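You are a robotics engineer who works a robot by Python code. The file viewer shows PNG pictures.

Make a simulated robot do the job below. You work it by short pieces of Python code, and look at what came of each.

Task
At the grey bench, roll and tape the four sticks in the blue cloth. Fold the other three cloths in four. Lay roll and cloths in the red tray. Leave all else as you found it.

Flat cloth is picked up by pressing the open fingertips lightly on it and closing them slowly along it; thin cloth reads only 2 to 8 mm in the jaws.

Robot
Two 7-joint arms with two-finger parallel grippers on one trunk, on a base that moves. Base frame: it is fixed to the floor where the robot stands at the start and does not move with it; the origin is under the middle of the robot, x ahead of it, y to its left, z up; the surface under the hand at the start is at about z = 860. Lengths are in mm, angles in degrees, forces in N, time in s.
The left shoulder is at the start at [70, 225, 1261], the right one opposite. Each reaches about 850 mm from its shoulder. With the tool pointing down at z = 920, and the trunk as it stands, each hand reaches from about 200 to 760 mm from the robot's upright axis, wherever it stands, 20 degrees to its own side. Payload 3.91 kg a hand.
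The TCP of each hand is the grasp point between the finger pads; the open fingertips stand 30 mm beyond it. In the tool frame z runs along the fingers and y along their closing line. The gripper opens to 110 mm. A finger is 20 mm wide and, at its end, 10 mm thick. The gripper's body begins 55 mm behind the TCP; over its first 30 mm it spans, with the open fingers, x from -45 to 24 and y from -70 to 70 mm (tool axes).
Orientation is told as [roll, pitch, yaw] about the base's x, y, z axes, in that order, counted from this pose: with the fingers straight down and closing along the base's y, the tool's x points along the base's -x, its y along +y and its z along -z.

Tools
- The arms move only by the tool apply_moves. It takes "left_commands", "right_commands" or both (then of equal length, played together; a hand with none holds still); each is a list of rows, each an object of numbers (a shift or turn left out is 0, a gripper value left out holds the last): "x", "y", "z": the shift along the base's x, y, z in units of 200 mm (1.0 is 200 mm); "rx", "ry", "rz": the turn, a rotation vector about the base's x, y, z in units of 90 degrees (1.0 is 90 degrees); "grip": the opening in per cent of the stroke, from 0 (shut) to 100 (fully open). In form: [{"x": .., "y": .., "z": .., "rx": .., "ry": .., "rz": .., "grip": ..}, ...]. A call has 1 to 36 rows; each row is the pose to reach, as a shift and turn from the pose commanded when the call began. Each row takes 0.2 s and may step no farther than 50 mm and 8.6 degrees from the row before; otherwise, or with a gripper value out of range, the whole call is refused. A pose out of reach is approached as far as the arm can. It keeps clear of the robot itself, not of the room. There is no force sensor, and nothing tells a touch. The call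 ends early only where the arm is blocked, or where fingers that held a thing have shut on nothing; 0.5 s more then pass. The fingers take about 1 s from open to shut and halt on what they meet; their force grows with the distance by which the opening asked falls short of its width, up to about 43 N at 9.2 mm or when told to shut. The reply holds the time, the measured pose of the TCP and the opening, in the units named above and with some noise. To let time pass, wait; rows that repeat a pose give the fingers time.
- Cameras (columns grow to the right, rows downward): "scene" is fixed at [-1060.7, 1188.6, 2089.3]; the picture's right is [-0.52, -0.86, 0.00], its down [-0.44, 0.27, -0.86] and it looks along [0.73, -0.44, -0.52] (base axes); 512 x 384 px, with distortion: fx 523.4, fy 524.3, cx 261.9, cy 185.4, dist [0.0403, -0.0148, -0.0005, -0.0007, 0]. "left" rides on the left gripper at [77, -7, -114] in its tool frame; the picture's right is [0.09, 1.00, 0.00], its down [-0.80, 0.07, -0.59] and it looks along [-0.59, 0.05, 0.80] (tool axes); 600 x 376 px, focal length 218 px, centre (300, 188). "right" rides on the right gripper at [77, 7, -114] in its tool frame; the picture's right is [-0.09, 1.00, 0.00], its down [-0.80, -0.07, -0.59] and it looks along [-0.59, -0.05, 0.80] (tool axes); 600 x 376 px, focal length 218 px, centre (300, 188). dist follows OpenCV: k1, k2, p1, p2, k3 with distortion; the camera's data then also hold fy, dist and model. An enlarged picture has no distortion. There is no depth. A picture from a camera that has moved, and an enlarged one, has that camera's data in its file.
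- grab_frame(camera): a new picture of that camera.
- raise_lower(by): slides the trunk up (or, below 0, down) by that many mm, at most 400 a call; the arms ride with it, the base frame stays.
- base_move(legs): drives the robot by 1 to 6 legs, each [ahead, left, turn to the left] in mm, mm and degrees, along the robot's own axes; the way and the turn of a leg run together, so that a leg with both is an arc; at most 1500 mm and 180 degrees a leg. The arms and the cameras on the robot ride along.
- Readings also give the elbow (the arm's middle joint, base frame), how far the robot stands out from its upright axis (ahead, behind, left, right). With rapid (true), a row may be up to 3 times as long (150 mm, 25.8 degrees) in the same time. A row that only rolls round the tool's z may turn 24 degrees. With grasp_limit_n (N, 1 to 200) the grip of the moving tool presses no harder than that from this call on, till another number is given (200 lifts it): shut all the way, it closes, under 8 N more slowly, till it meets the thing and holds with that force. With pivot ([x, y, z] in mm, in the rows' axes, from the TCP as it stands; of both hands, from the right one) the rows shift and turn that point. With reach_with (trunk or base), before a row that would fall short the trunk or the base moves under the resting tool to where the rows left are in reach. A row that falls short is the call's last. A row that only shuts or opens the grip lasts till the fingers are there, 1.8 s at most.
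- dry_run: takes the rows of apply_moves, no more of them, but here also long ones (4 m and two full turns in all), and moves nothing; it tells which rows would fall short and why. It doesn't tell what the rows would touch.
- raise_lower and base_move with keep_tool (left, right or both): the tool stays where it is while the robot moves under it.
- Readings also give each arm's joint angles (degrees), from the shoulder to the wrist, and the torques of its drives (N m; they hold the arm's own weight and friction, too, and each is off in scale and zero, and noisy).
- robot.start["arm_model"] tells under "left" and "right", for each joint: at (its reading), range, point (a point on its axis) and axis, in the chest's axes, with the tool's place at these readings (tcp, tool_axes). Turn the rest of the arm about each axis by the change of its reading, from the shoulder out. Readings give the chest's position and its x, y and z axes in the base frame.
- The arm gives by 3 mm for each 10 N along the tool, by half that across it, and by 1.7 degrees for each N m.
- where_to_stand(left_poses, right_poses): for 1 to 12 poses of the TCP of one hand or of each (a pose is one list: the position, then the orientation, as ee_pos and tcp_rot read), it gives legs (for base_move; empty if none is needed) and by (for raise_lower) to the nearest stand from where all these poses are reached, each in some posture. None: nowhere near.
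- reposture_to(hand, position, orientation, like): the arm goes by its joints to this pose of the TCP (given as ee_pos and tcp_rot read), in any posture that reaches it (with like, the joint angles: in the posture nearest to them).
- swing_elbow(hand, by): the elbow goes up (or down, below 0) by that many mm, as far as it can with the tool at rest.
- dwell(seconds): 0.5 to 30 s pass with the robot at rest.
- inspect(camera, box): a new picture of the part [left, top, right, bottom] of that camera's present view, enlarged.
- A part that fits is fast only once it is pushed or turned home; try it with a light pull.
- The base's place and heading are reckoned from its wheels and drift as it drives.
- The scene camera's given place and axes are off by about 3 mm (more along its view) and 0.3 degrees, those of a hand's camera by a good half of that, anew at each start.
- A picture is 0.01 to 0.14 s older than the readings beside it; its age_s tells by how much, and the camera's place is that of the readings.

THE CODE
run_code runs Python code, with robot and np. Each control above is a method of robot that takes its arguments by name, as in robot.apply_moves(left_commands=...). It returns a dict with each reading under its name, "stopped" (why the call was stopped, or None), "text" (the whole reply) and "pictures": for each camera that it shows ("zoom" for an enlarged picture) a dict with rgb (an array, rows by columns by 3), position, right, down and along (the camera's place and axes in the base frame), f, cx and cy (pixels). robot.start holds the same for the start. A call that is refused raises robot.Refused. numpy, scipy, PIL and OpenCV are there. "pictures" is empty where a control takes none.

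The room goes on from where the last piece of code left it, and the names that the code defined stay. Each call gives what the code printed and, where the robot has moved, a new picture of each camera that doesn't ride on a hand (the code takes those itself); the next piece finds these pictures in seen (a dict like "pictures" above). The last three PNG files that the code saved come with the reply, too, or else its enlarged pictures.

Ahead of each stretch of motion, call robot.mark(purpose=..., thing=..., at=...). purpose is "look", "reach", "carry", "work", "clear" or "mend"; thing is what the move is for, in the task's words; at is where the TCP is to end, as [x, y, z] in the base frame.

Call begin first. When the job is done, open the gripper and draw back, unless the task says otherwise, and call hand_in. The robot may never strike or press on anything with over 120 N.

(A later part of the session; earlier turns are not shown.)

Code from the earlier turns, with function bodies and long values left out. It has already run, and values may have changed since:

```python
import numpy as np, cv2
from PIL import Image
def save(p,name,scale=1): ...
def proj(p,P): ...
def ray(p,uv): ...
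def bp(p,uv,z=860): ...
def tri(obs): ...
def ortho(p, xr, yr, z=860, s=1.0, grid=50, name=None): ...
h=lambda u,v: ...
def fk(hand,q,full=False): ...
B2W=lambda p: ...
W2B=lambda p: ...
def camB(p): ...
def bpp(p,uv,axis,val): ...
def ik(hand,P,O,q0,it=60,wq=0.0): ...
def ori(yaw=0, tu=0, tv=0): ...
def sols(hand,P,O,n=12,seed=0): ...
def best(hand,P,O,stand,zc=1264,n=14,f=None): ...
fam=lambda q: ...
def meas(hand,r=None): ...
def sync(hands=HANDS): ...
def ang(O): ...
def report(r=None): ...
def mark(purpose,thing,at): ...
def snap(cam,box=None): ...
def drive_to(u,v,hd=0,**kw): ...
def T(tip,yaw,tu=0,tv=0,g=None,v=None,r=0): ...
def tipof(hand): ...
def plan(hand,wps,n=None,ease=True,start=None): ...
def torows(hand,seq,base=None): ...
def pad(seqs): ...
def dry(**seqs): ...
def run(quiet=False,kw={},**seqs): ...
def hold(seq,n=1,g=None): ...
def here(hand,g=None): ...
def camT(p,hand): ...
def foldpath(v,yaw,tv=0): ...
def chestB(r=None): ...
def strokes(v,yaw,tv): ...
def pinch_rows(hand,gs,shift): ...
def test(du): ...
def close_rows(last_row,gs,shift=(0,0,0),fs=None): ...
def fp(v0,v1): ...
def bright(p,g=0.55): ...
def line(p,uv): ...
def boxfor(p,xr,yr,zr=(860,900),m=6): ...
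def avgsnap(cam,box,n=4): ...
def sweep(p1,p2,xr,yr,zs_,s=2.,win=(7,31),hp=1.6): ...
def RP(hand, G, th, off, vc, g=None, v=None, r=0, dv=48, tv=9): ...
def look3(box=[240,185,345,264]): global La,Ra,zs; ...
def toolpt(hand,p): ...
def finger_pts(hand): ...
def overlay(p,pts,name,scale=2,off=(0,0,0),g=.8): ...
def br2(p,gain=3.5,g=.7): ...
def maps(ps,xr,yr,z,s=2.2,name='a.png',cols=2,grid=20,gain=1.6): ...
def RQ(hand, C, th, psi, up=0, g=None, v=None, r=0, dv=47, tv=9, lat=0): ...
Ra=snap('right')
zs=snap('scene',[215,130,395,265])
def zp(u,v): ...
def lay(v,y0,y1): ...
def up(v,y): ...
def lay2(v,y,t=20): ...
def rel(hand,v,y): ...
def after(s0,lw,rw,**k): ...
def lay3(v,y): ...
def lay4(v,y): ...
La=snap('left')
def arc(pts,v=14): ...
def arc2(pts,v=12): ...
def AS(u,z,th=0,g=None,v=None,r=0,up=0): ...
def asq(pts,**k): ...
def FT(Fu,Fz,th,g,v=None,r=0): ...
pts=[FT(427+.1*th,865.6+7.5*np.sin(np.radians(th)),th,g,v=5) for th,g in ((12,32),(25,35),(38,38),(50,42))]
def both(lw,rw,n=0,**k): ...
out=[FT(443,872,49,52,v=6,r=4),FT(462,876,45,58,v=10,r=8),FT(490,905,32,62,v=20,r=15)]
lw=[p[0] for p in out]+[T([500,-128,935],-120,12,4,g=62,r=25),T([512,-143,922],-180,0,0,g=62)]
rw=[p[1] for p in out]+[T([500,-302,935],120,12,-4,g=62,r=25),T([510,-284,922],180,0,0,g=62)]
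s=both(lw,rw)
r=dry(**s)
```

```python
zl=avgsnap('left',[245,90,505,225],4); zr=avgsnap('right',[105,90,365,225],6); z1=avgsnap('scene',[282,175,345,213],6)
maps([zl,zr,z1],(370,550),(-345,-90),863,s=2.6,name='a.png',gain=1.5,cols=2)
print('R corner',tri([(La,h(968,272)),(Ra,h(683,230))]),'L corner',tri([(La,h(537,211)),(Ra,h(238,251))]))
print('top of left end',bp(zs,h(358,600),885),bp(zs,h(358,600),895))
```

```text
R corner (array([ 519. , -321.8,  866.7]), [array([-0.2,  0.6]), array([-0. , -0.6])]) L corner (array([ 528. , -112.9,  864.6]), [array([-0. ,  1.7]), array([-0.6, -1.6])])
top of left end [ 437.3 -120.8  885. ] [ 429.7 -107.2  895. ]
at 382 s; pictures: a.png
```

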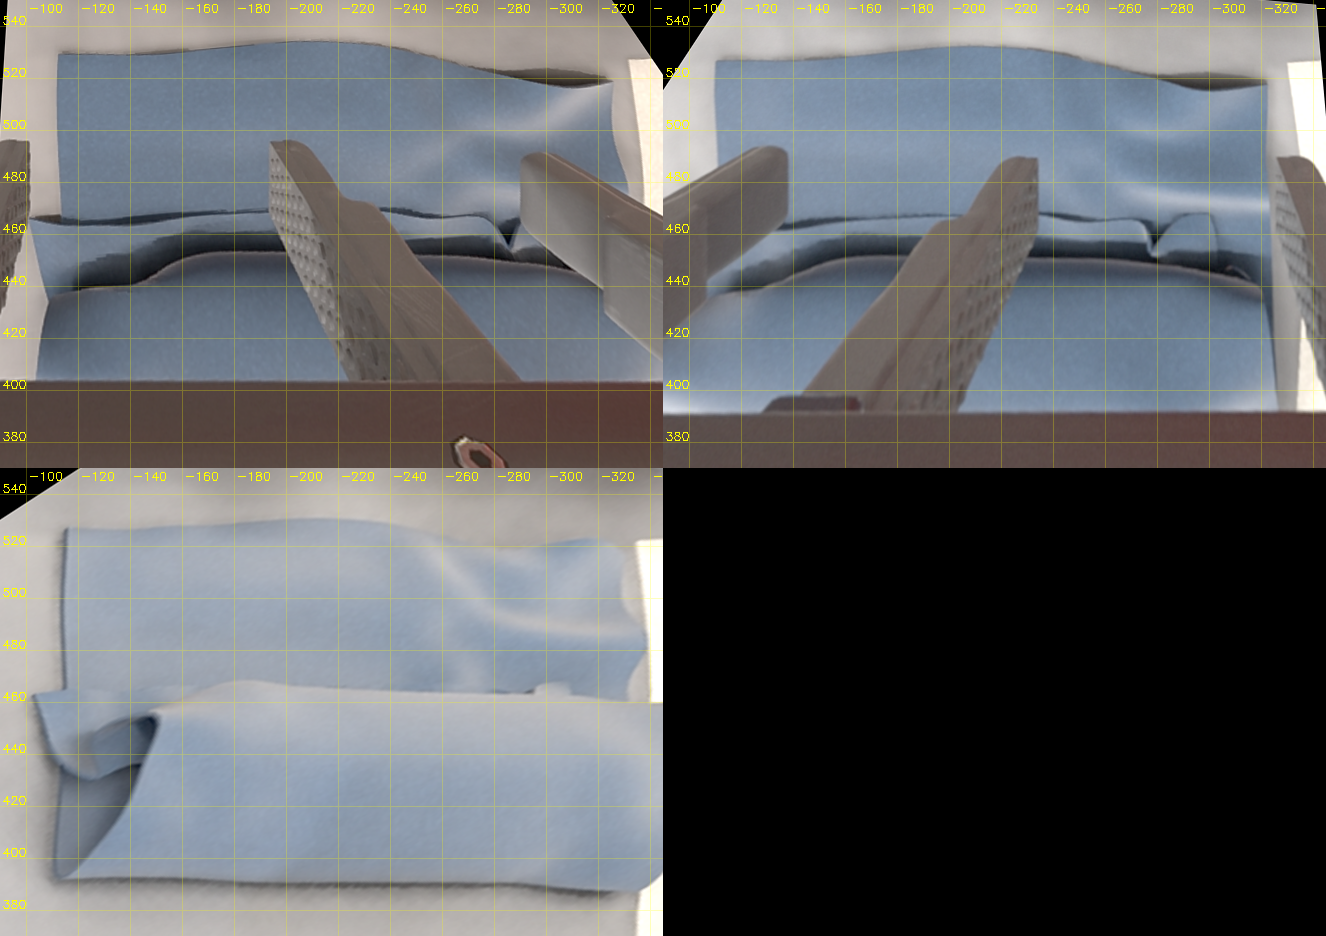

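```python
PL=np.array([519,-149.5,858.8]); PR=np.array([511,-284,858.8])
s=both([T(PL+[0,0,24],-180,g=58),T(PL,-180,v=12)],[T(PR+[0,0,24],180,g=58),T(PR,180,v=12)])
gs=[51,44,36,28,20,13,0]
s['left']+=close_rows(s['left'][-1],gs,[0,-3,0]); s['right']+=close_rows(s['right'][-1],gs,[0,3,0])
r=dry(**s); assert 'every row' in r['text']
run(**s,kw=dict(grasp_limit_n=15)); look3([280,160,350,213])
```

```text
12 rows: every row is in reach
t 393.6 stopped None
left [ 519.2 -151.4  891.1] [-179.9    0.2    0.1] err [0.2 1.1 2.3] w 2.5 q [  91.   12. -128.   86.  -52.    4.  -15.]
right [ 511.2 -281.6  891.3] [179.6  -0.2   0.2] err [ 0.2 -0.6  2.5] w 2.5 q [  92.   13. -129.   88.  -52.    3.  -14.]
stand [  58.  -215.5] -0.1 chest z 1336.5
at 394 s; pictures: scene, a.png, b.png, c.png
```

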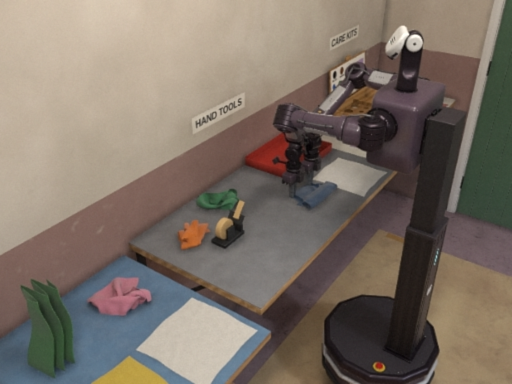

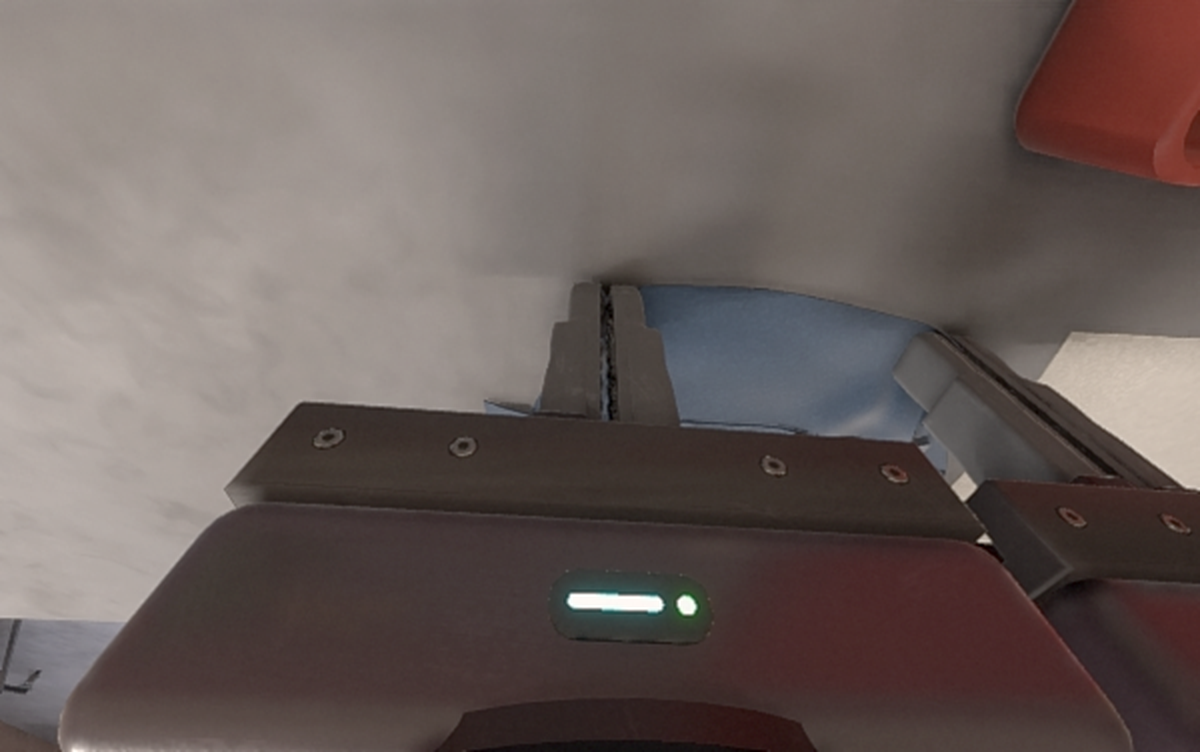

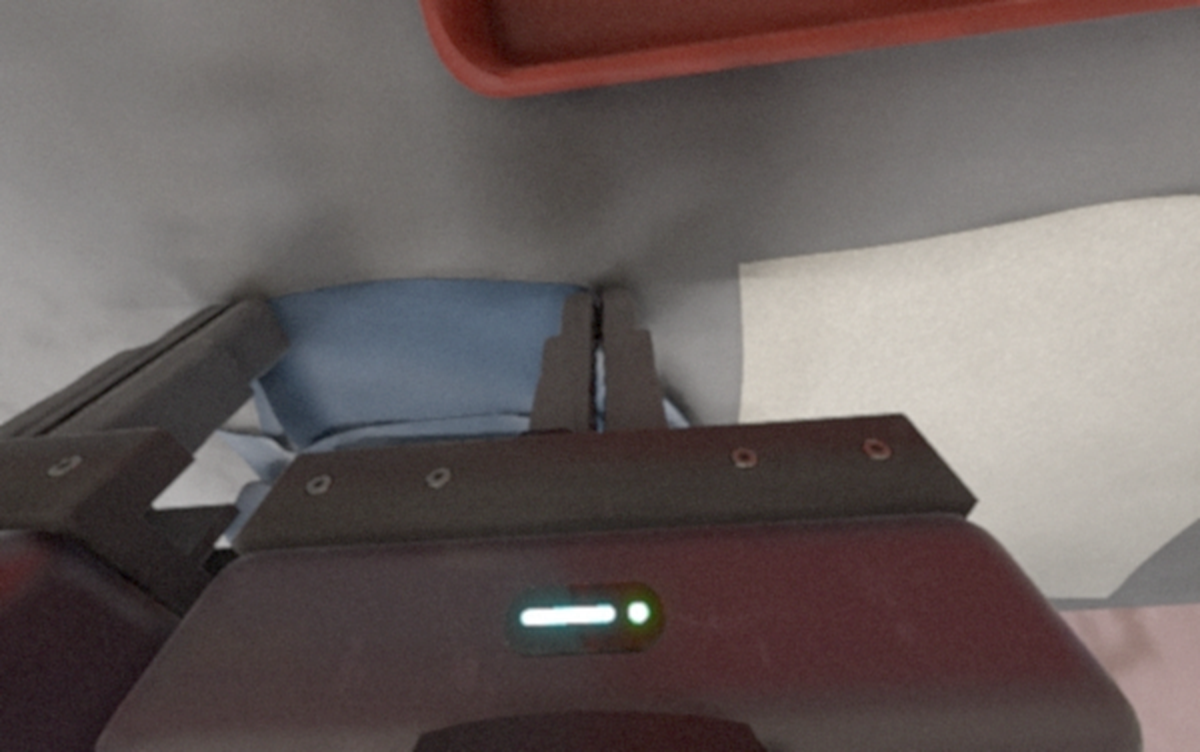

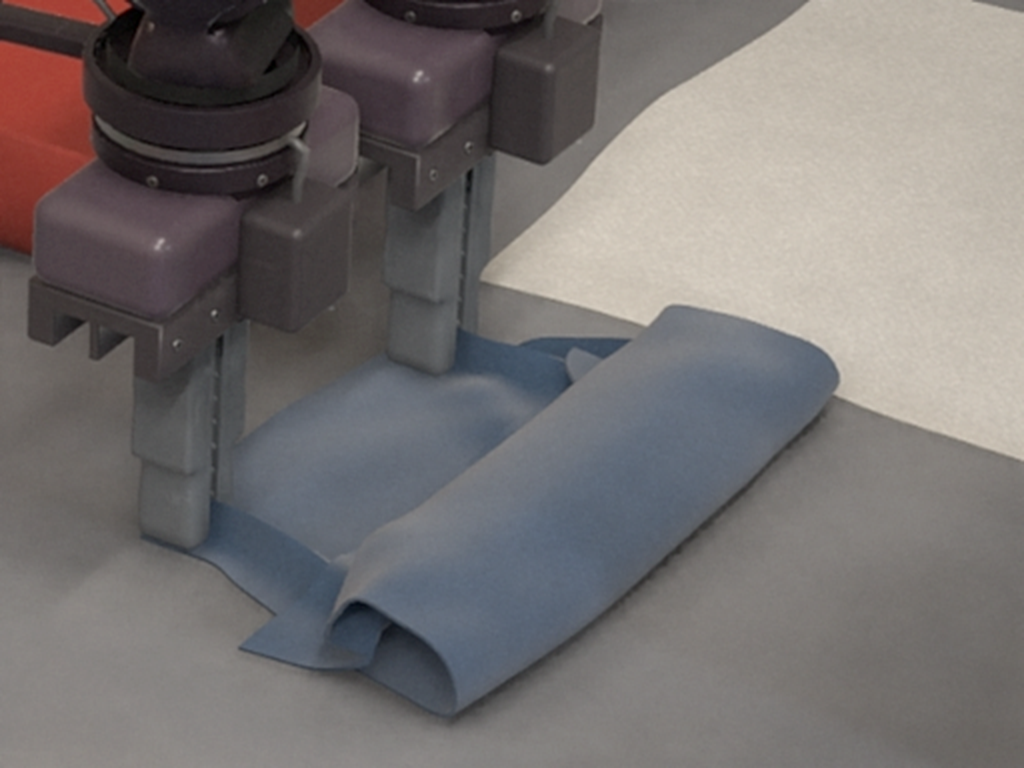

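```python
mark('work','blue cloth far hem',[385,-152,925])
vl,vr=-152.5,-281
def arc3(pts,v=12): return both([T([u+d,vl,z],-180,t,v=v,r=8) for u,z,t,d in pts],[T([u-d,vr,z],180,t,v=v,r=8) for u,z,t,d in pts])
s=arc3([(512,880,-2,4),(504,902,-8,4),(493,921,-15,3.5)]); r=dry(**s); assert 'every row' in r['text']
run(**s); look3([283,165,347,213])
```

```text
7 rows: every row is in reach
t 395.6 stopped None
left [ 489.3 -152.6  950.3] [-180.   -14.8   -0.1] err [ 0.5 -0.1  0.3] w 2.5 q [  98.   18. -124.  108.  -57.  -17.   -3.]
right [ 482.6 -280.7  950.2] [-180.   -14.9    0.1] err [0.8 0.3 0.2] w 2.5 q [  98.   19. -125.  110.  -57.  -18.   -2.]
stand [  58.  -215.5] -0.1 chest z 1335.2
at 396 s; pictures: scene, a.png, b.png, c.png
```

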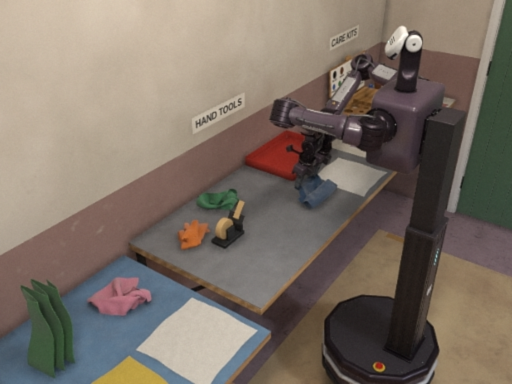

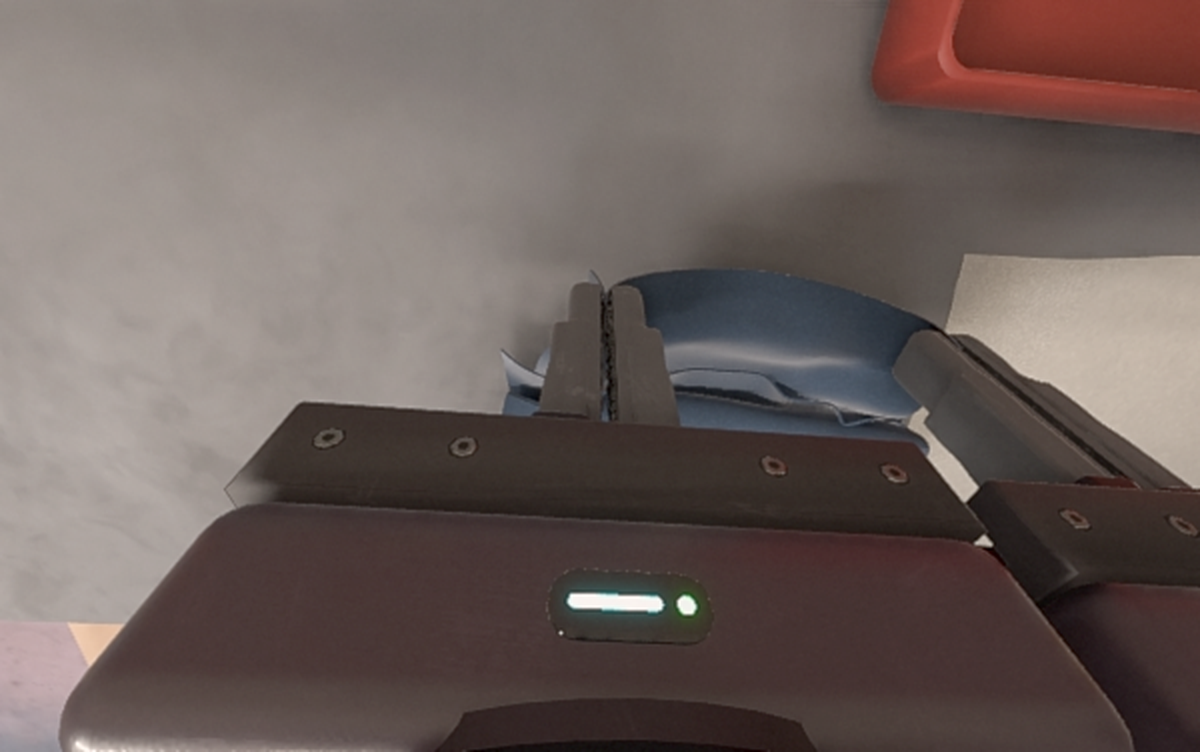

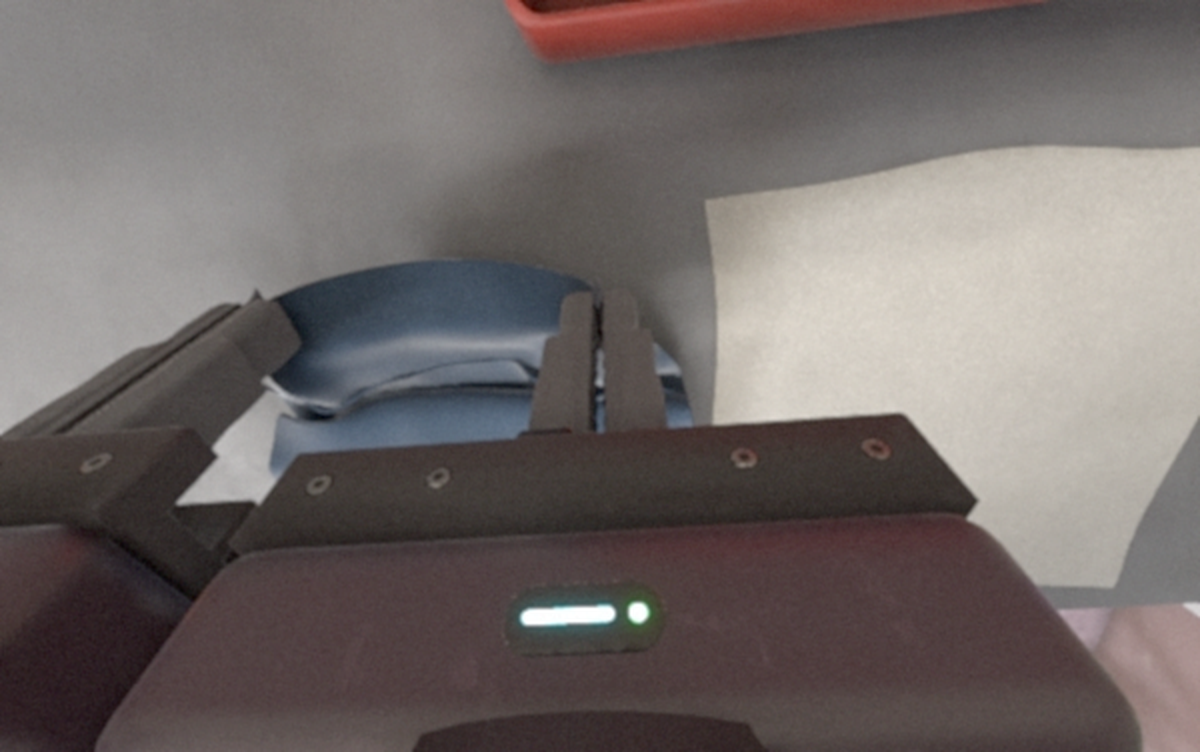

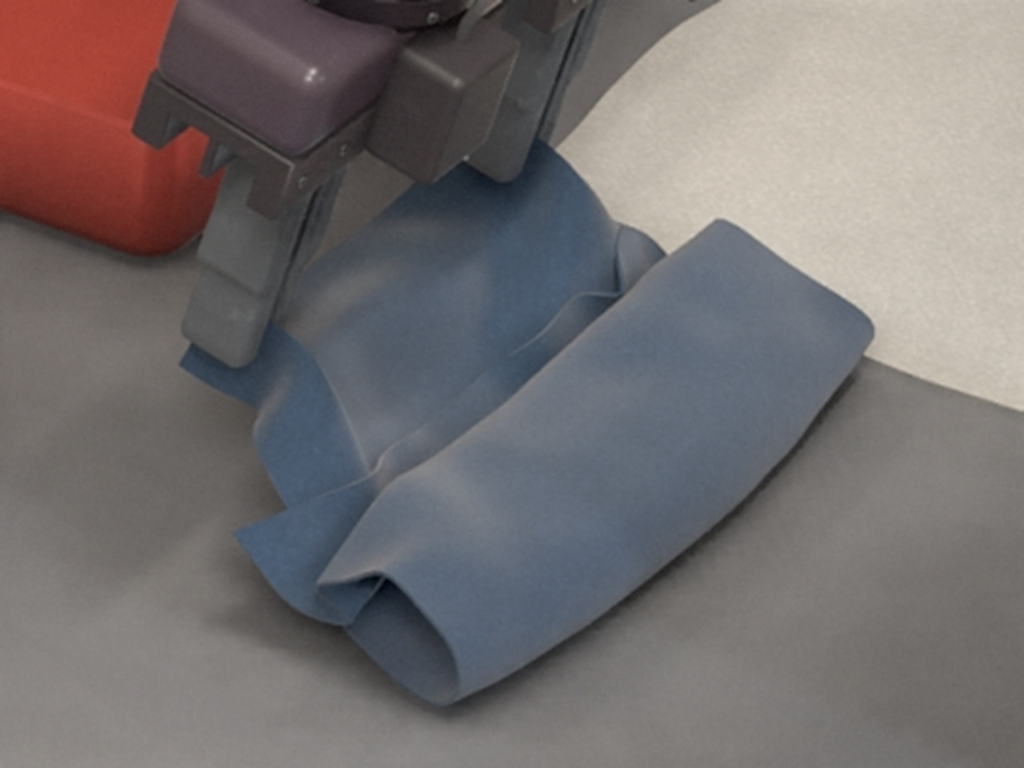

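```python
zl=avgsnap('left',[245,125,485,225],6); Image.fromarray(br2(zl,1.8,.6)).resize((1200,752),Image.LANCZOS).save('a.png')
zr=avgsnap('right',[125,120,365,230],6); Image.fromarray(br2(zr,2,.6)).resize((1200,752),Image.LANCZOS).save('b.png')
print('inner L corner',tri([(zs,h(235,536)),(La,h(501,349))]))
print('near edge',bp(zs,h(450,705),863),bp(zs,h(640,590),863),bp(zs,h(865,357),863))
```

```text
inner L corner (array([ 467.6, -112.1,  892.9]), [array([-3.8,  0.7]), array([1.2, 1.8])])
near edge [ 399.9 -115.8  863. ] [ 386.2 -193.6  863. ] [ 393.4 -336.4  863. ]
at 396 s; pictures: a.png, b.png
```

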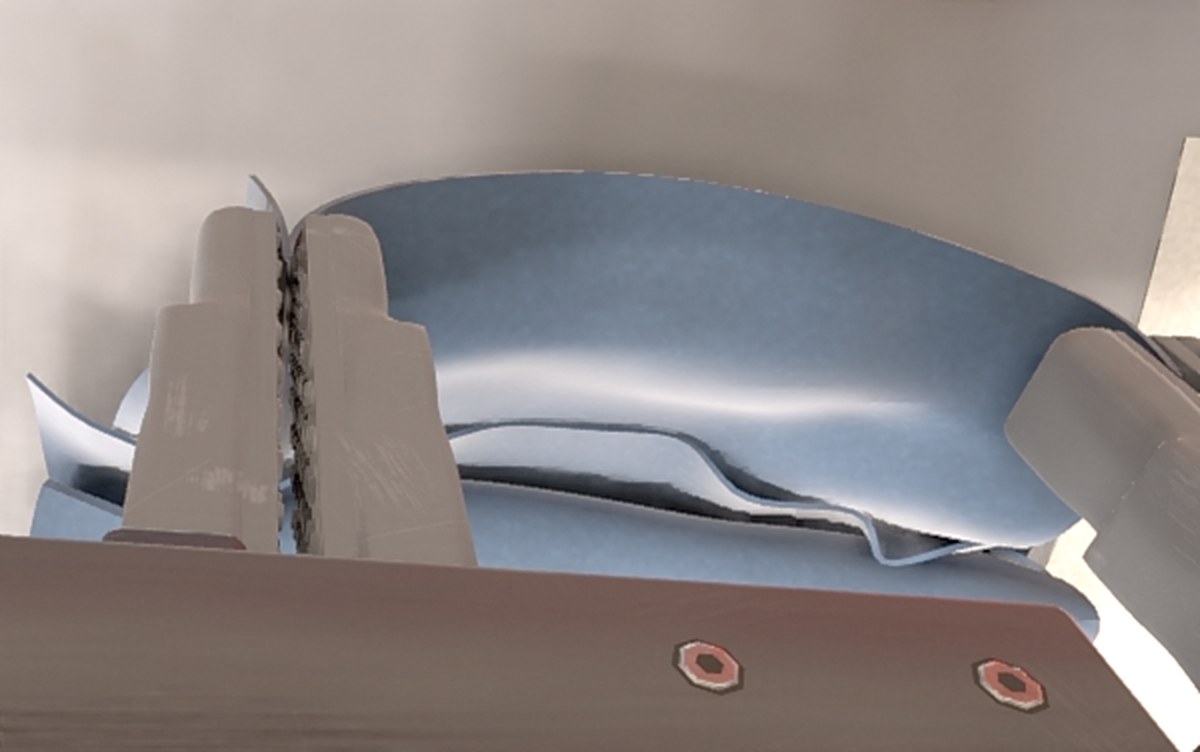

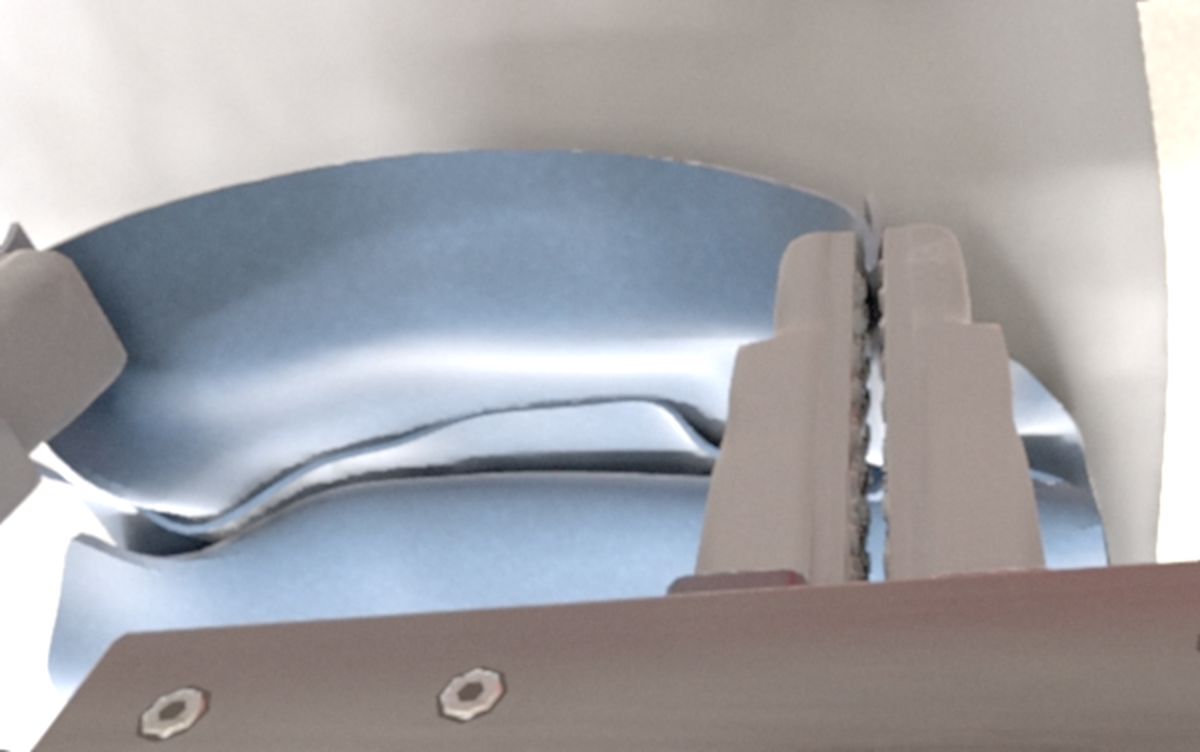

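```python
s=arc3([(484,938,-22,3)],v=8); r=dry(**s); assert 'every row' in r['text']
run(**s); look3([283,165,347,213])
print('near edge')
```

```text
4 rows: every row is in reach
t 396.8 stopped None
left [ 476.3 -152.1  966.4] [-179.9  -21.8    0. ] err [0.5 0.4 0.6] w 2.5 q [  99.   18. -124.  115.  -59.  -26.    4.]
right [ 469.9 -280.3  966. ] [180.  -21.9   0.1] err [0.1 0.7 0.2] w 2.5 q [ 100.   18. -125.  117.  -59.  -27.    4.]
stand [  58.  -215.5] -0.1 chest z 1335.2
near edge
at 397 s; pictures: scene, a.png, b.png, c.png
```

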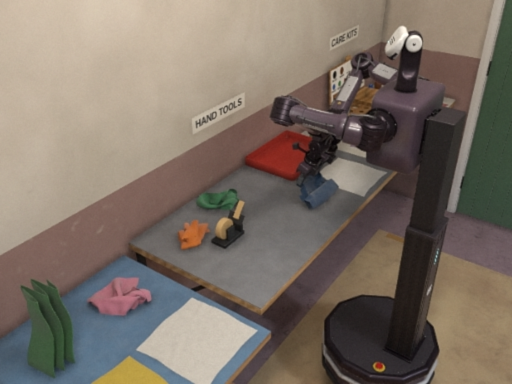

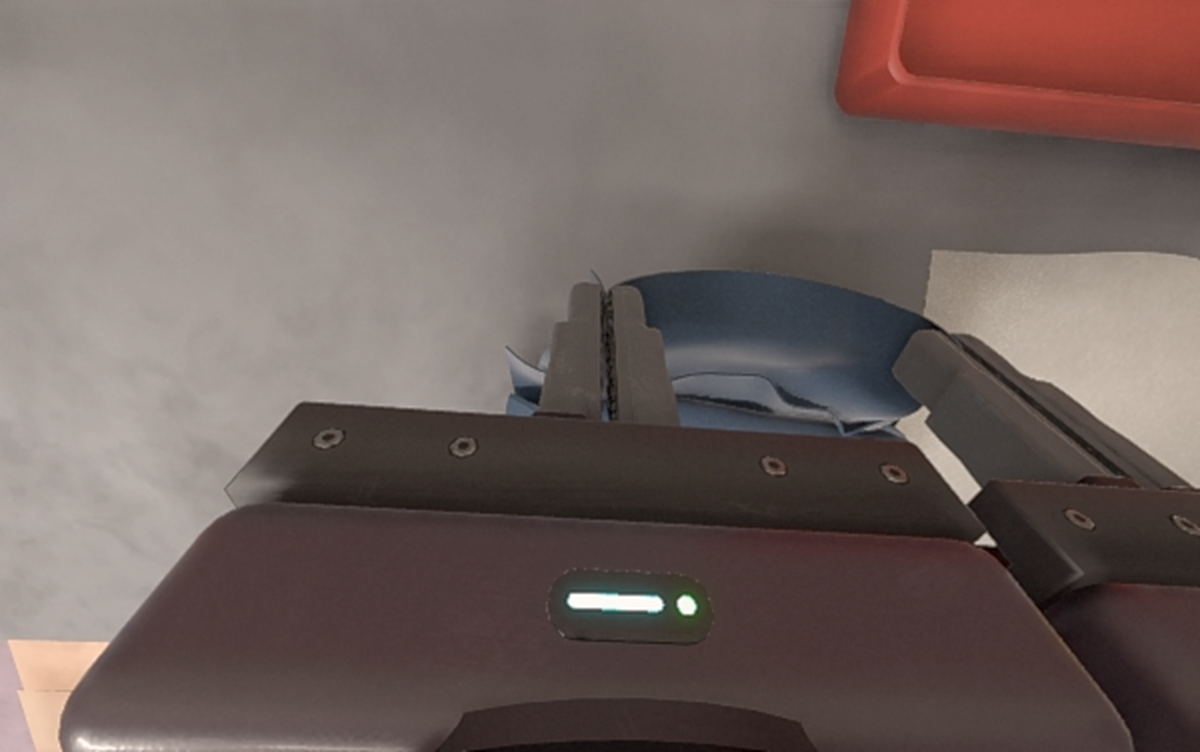

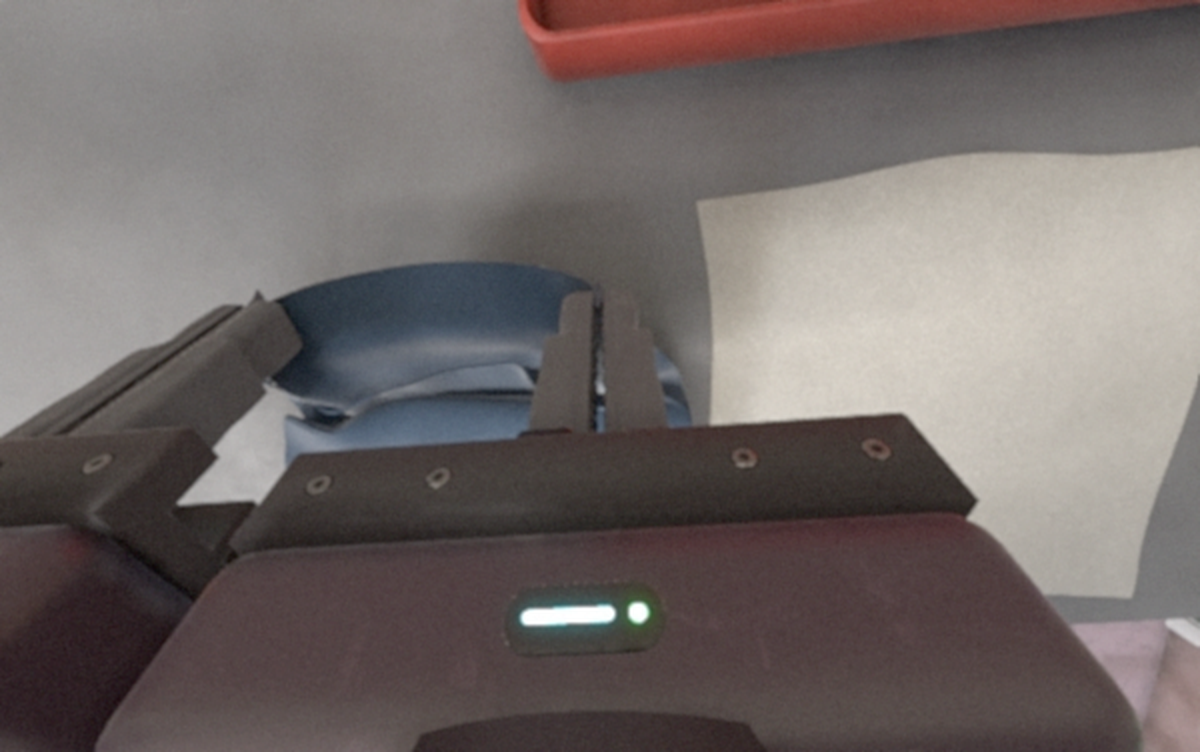

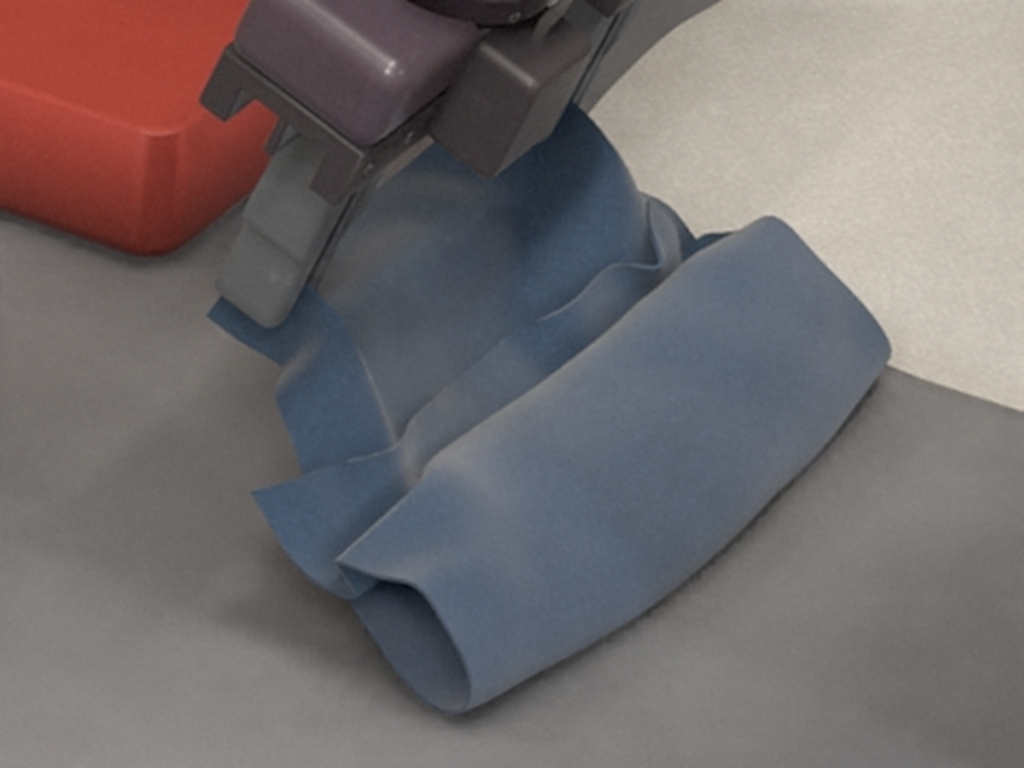

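```python
s=arc3([(466,957,-28,3)],v=8); r=dry(**s); assert 'every row' in r['text']
run(**s); look3([288,168,352,216])
```

```text
5 rows: every row is in reach
t 398.4 stopped None
left [ 455.2 -152.6  983.8] [180.  -28.1   0. ] err [ 0.3 -0.1  0.3] w 2.5 q [ 100.   15. -124.  122.  -65.  -34.   14.]
right [ 449.1 -280.6  984.1] [180.  -27.8   0.1] err [0.2 0.4 0.6] w 2.5 q [ 101.   16. -124.  124.  -65.  -35.   14.]
stand [  58.  -215.5] -0.1 chest z 1335.2
at 399 s; pictures: scene, a.png, b.png, c.png
```

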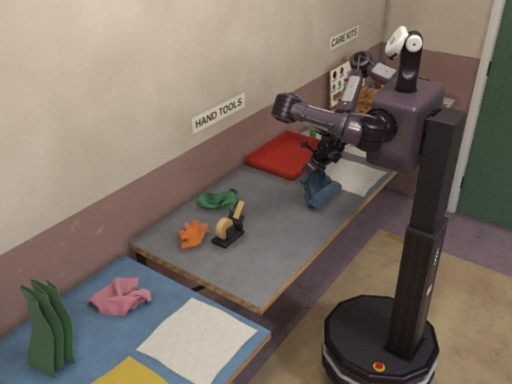

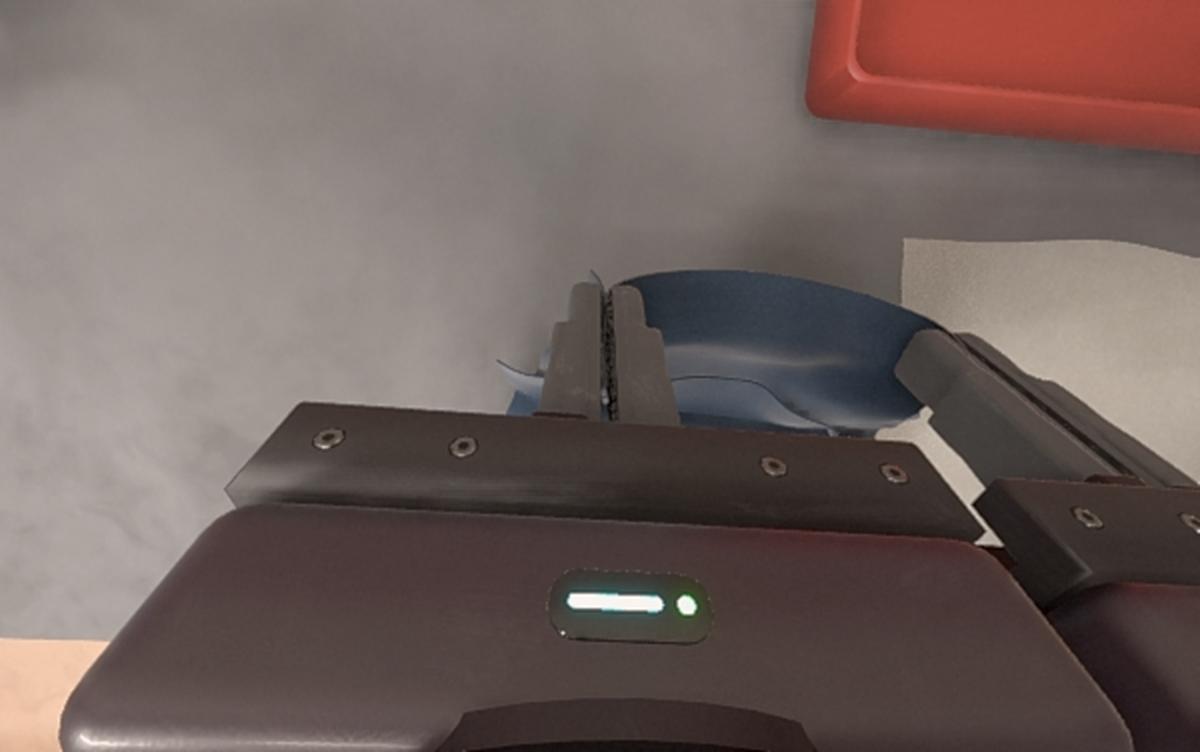

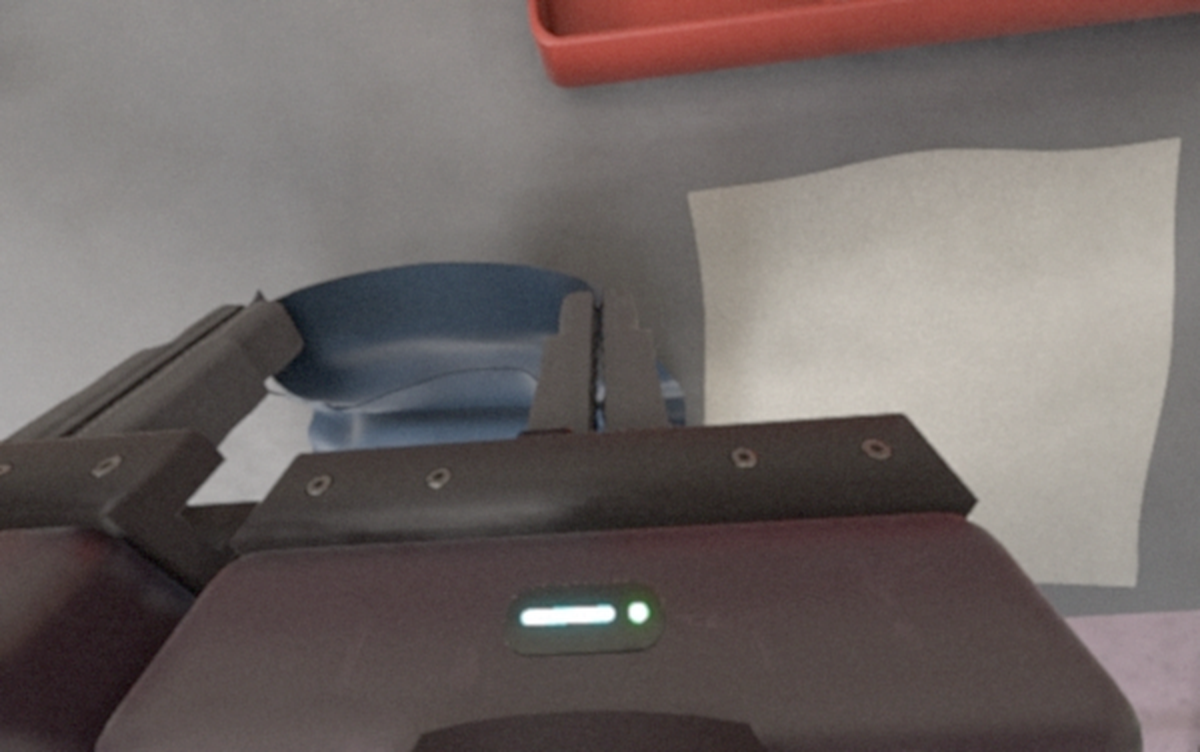

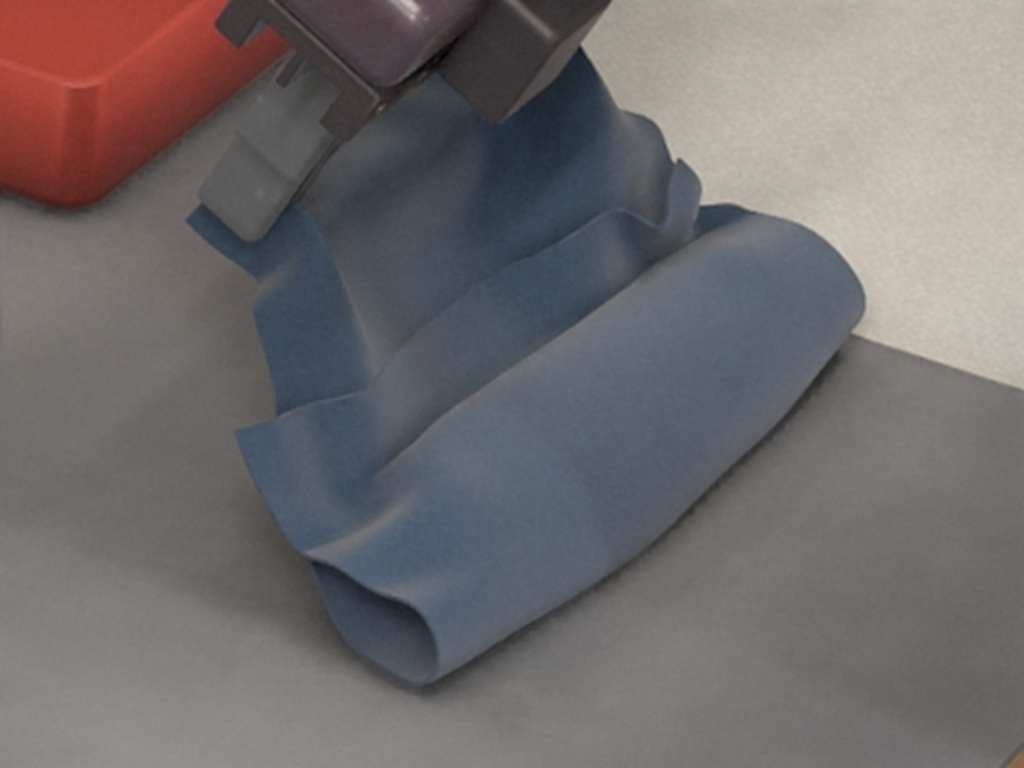

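```python
s=arc3([(447,984,-30,3)],v=8); r=dry(**s); assert 'every row' in r['text']
run(**s); look3([293,166,357,214])
```

```text
6 rows: every row is in reach
t 400.5 stopped None
left [ 435.3 -152.  1010.1] [180.  -29.8   0. ] err [0.3 0.5 0.1] w 2.5 q [ 101.   15. -119.  128.  -74.  -35.   22.]
right [ 429.5 -280.4 1010.2] [180.  -29.8   0. ] err [0.5 0.6 0.2] w 2.5 q [ 103.   14. -122.  129.  -72.  -35.   24.]
stand [  58.  -215.5] -0.1 chest z 1335.7
at 401 s; pictures: scene, a.png, b.png, c.png
```

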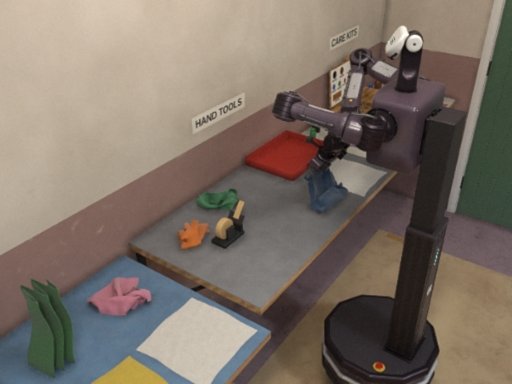

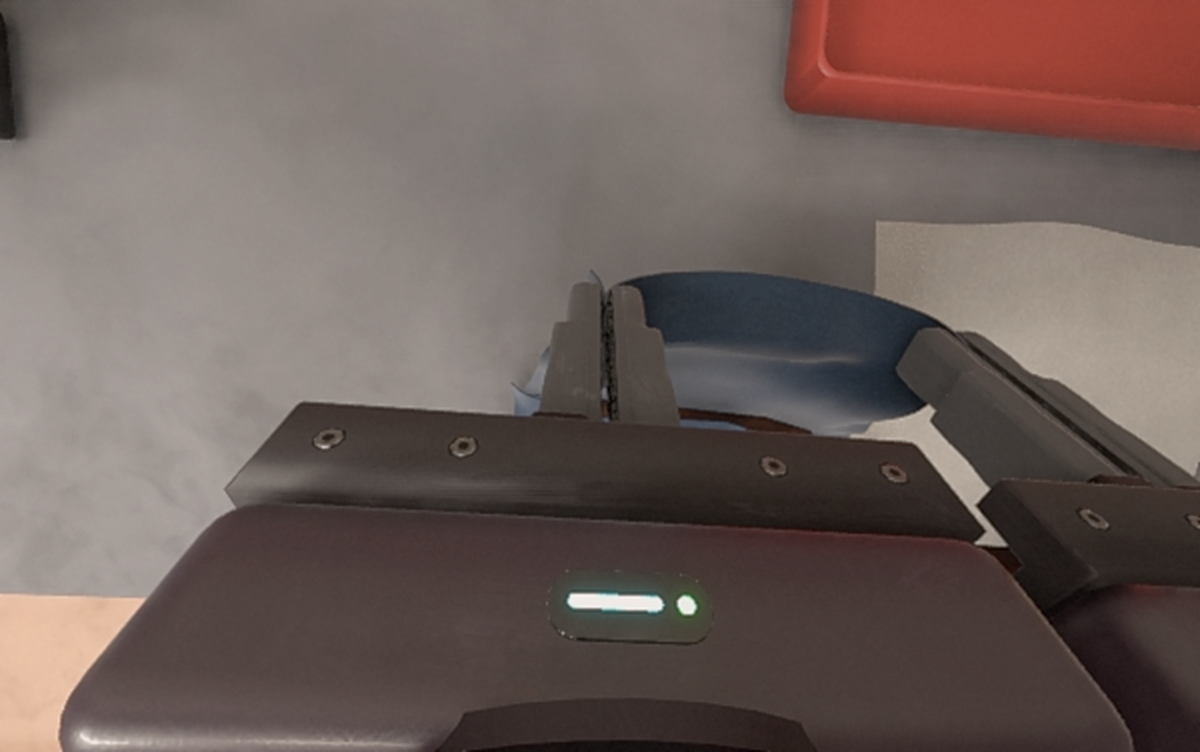

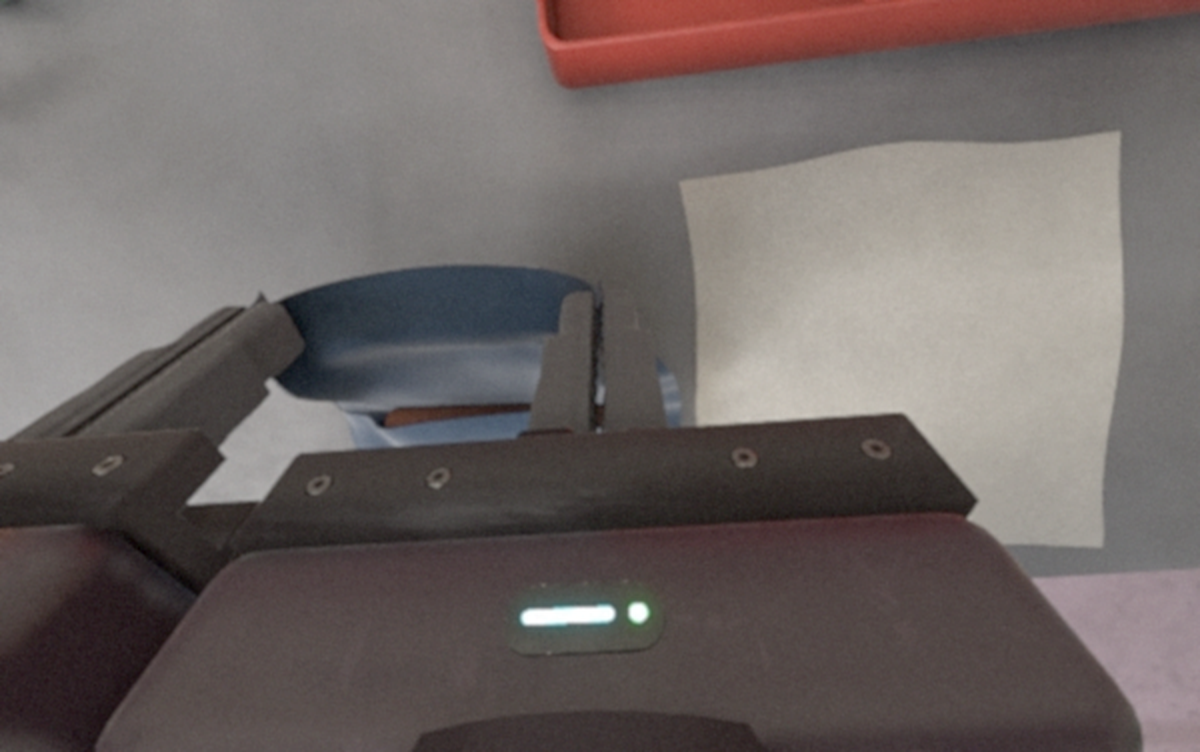

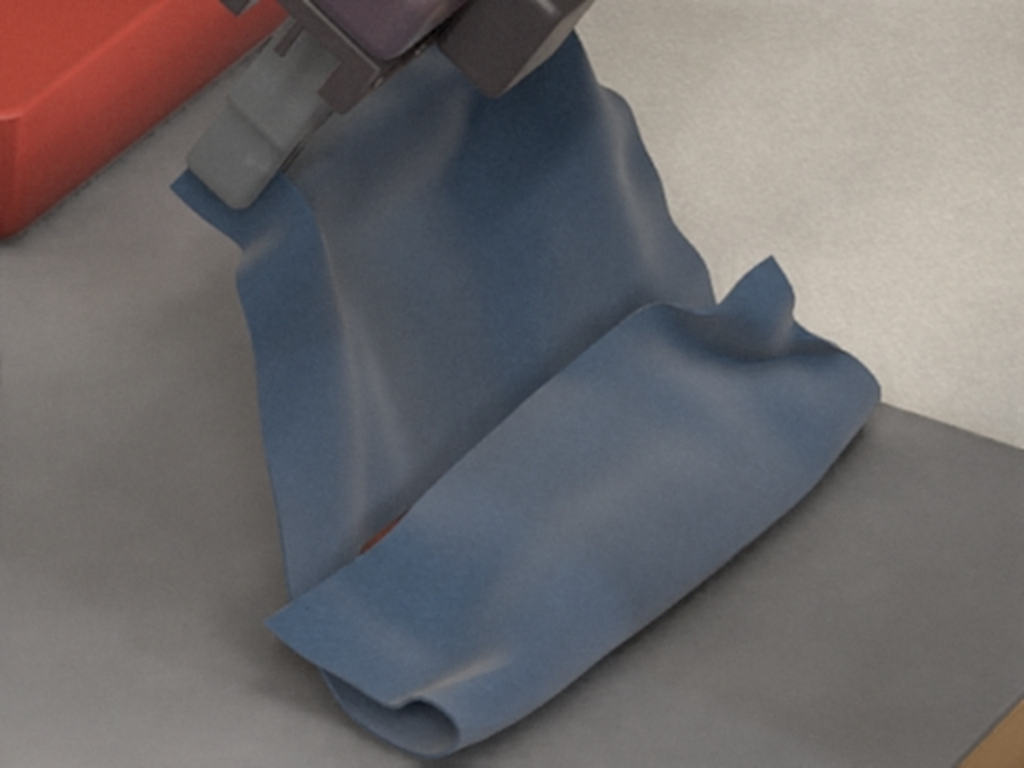

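```python
print('inner L corner',tri([(zs,h(264,622)),(La,h(512,384))]))
print('near edge',bp(zs,h(440,755),863),bp(zs,h(570,685),866),bp(zs,h(700,585),866),bp(zs,h(790,510),866),bp(zs,h(880,400),866))
print('red L end',tri([(zs,h(362,550)),(Ra,h(386,416))]))
print('red far edge',tri([(La,h(740,414)),(Ra,h(500,406))]))
print('hem mid',tri([(La,h(720,421)),(Ra,h(490,415))]))
z1=avgsnap('scene',[303,190,349,224],6); Image.fromarray(br2(z1,2,.6)).resize((1024,768),Image.LANCZOS).save('a.png')
```

```text
inner L corner (array([ 405.4, -107.3,  886.6]), [array([-2.3,  0.2]), array([0.4, 0.8])])
near edge [ 352.1 -111.2  863. ] [ 338.1 -155.6  866. ] [ 332.9 -218.5  866. ] [ 330.5 -266.   866. ] [ 336.4 -331.5  866. ]
red L end (array([ 395.3, -142.2,  894.5]), [array([-0.5,  0.1]), array([0. , 0.1])])
red far edge (array([ 405.9, -226.2,  941.6]), [array([-0.1,  1.4]), array([-0. , -1.4])])
hem mid (array([ 400.6, -218.8,  935.4]), [array([-0.1,  1.3]), array([-0. , -1.3])])
at 401 s; pictures: a.png
```

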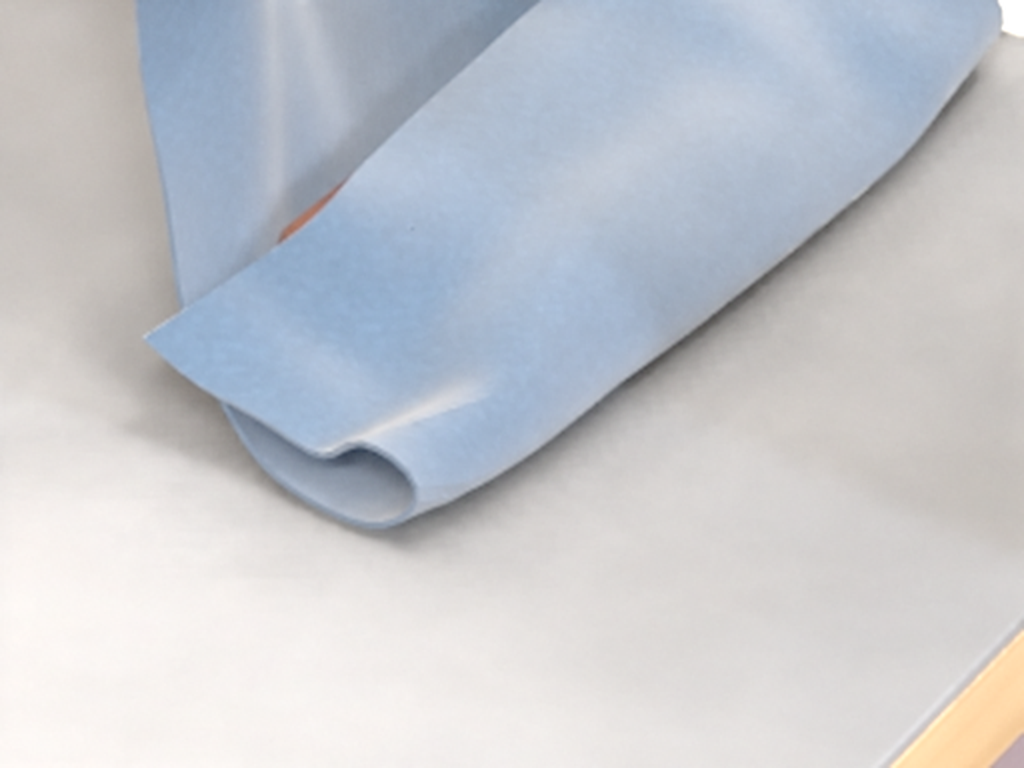

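```python
s=arc3([(422,993,-27,3),(396,997,-22,2)],v=10); r=dry(**s); assert 'every row' in r['text']
run(**s); look3([296,164,366,216])
z1=avgsnap('scene',[303,190,349,224],6); Image.fromarray(br2(z1,2,.6)).resize((1024,768),Image.LANCZOS).save('a.png')
```

```text
6 rows: left hand would fall short: row 3, 4 (row 3: the arm would meet the other arm; short by 5.0 mm and 1.0 degrees; another posture of the arm reaches the last pose; with reach_with the robot looks for a place from which the rows are in reach)
Traceback (most recent call last):
  File "code143", line 2, in <module>
    s=arc3([(422,993,-27,3),(396,997,-22,2)],v=10); r=dry(**s); assert 'every row' in r['text']
                                                                       ^^^^^^^^^^^^^^^^^^^^^^^^
AssertionError
at 401 s; pictures: scene
```

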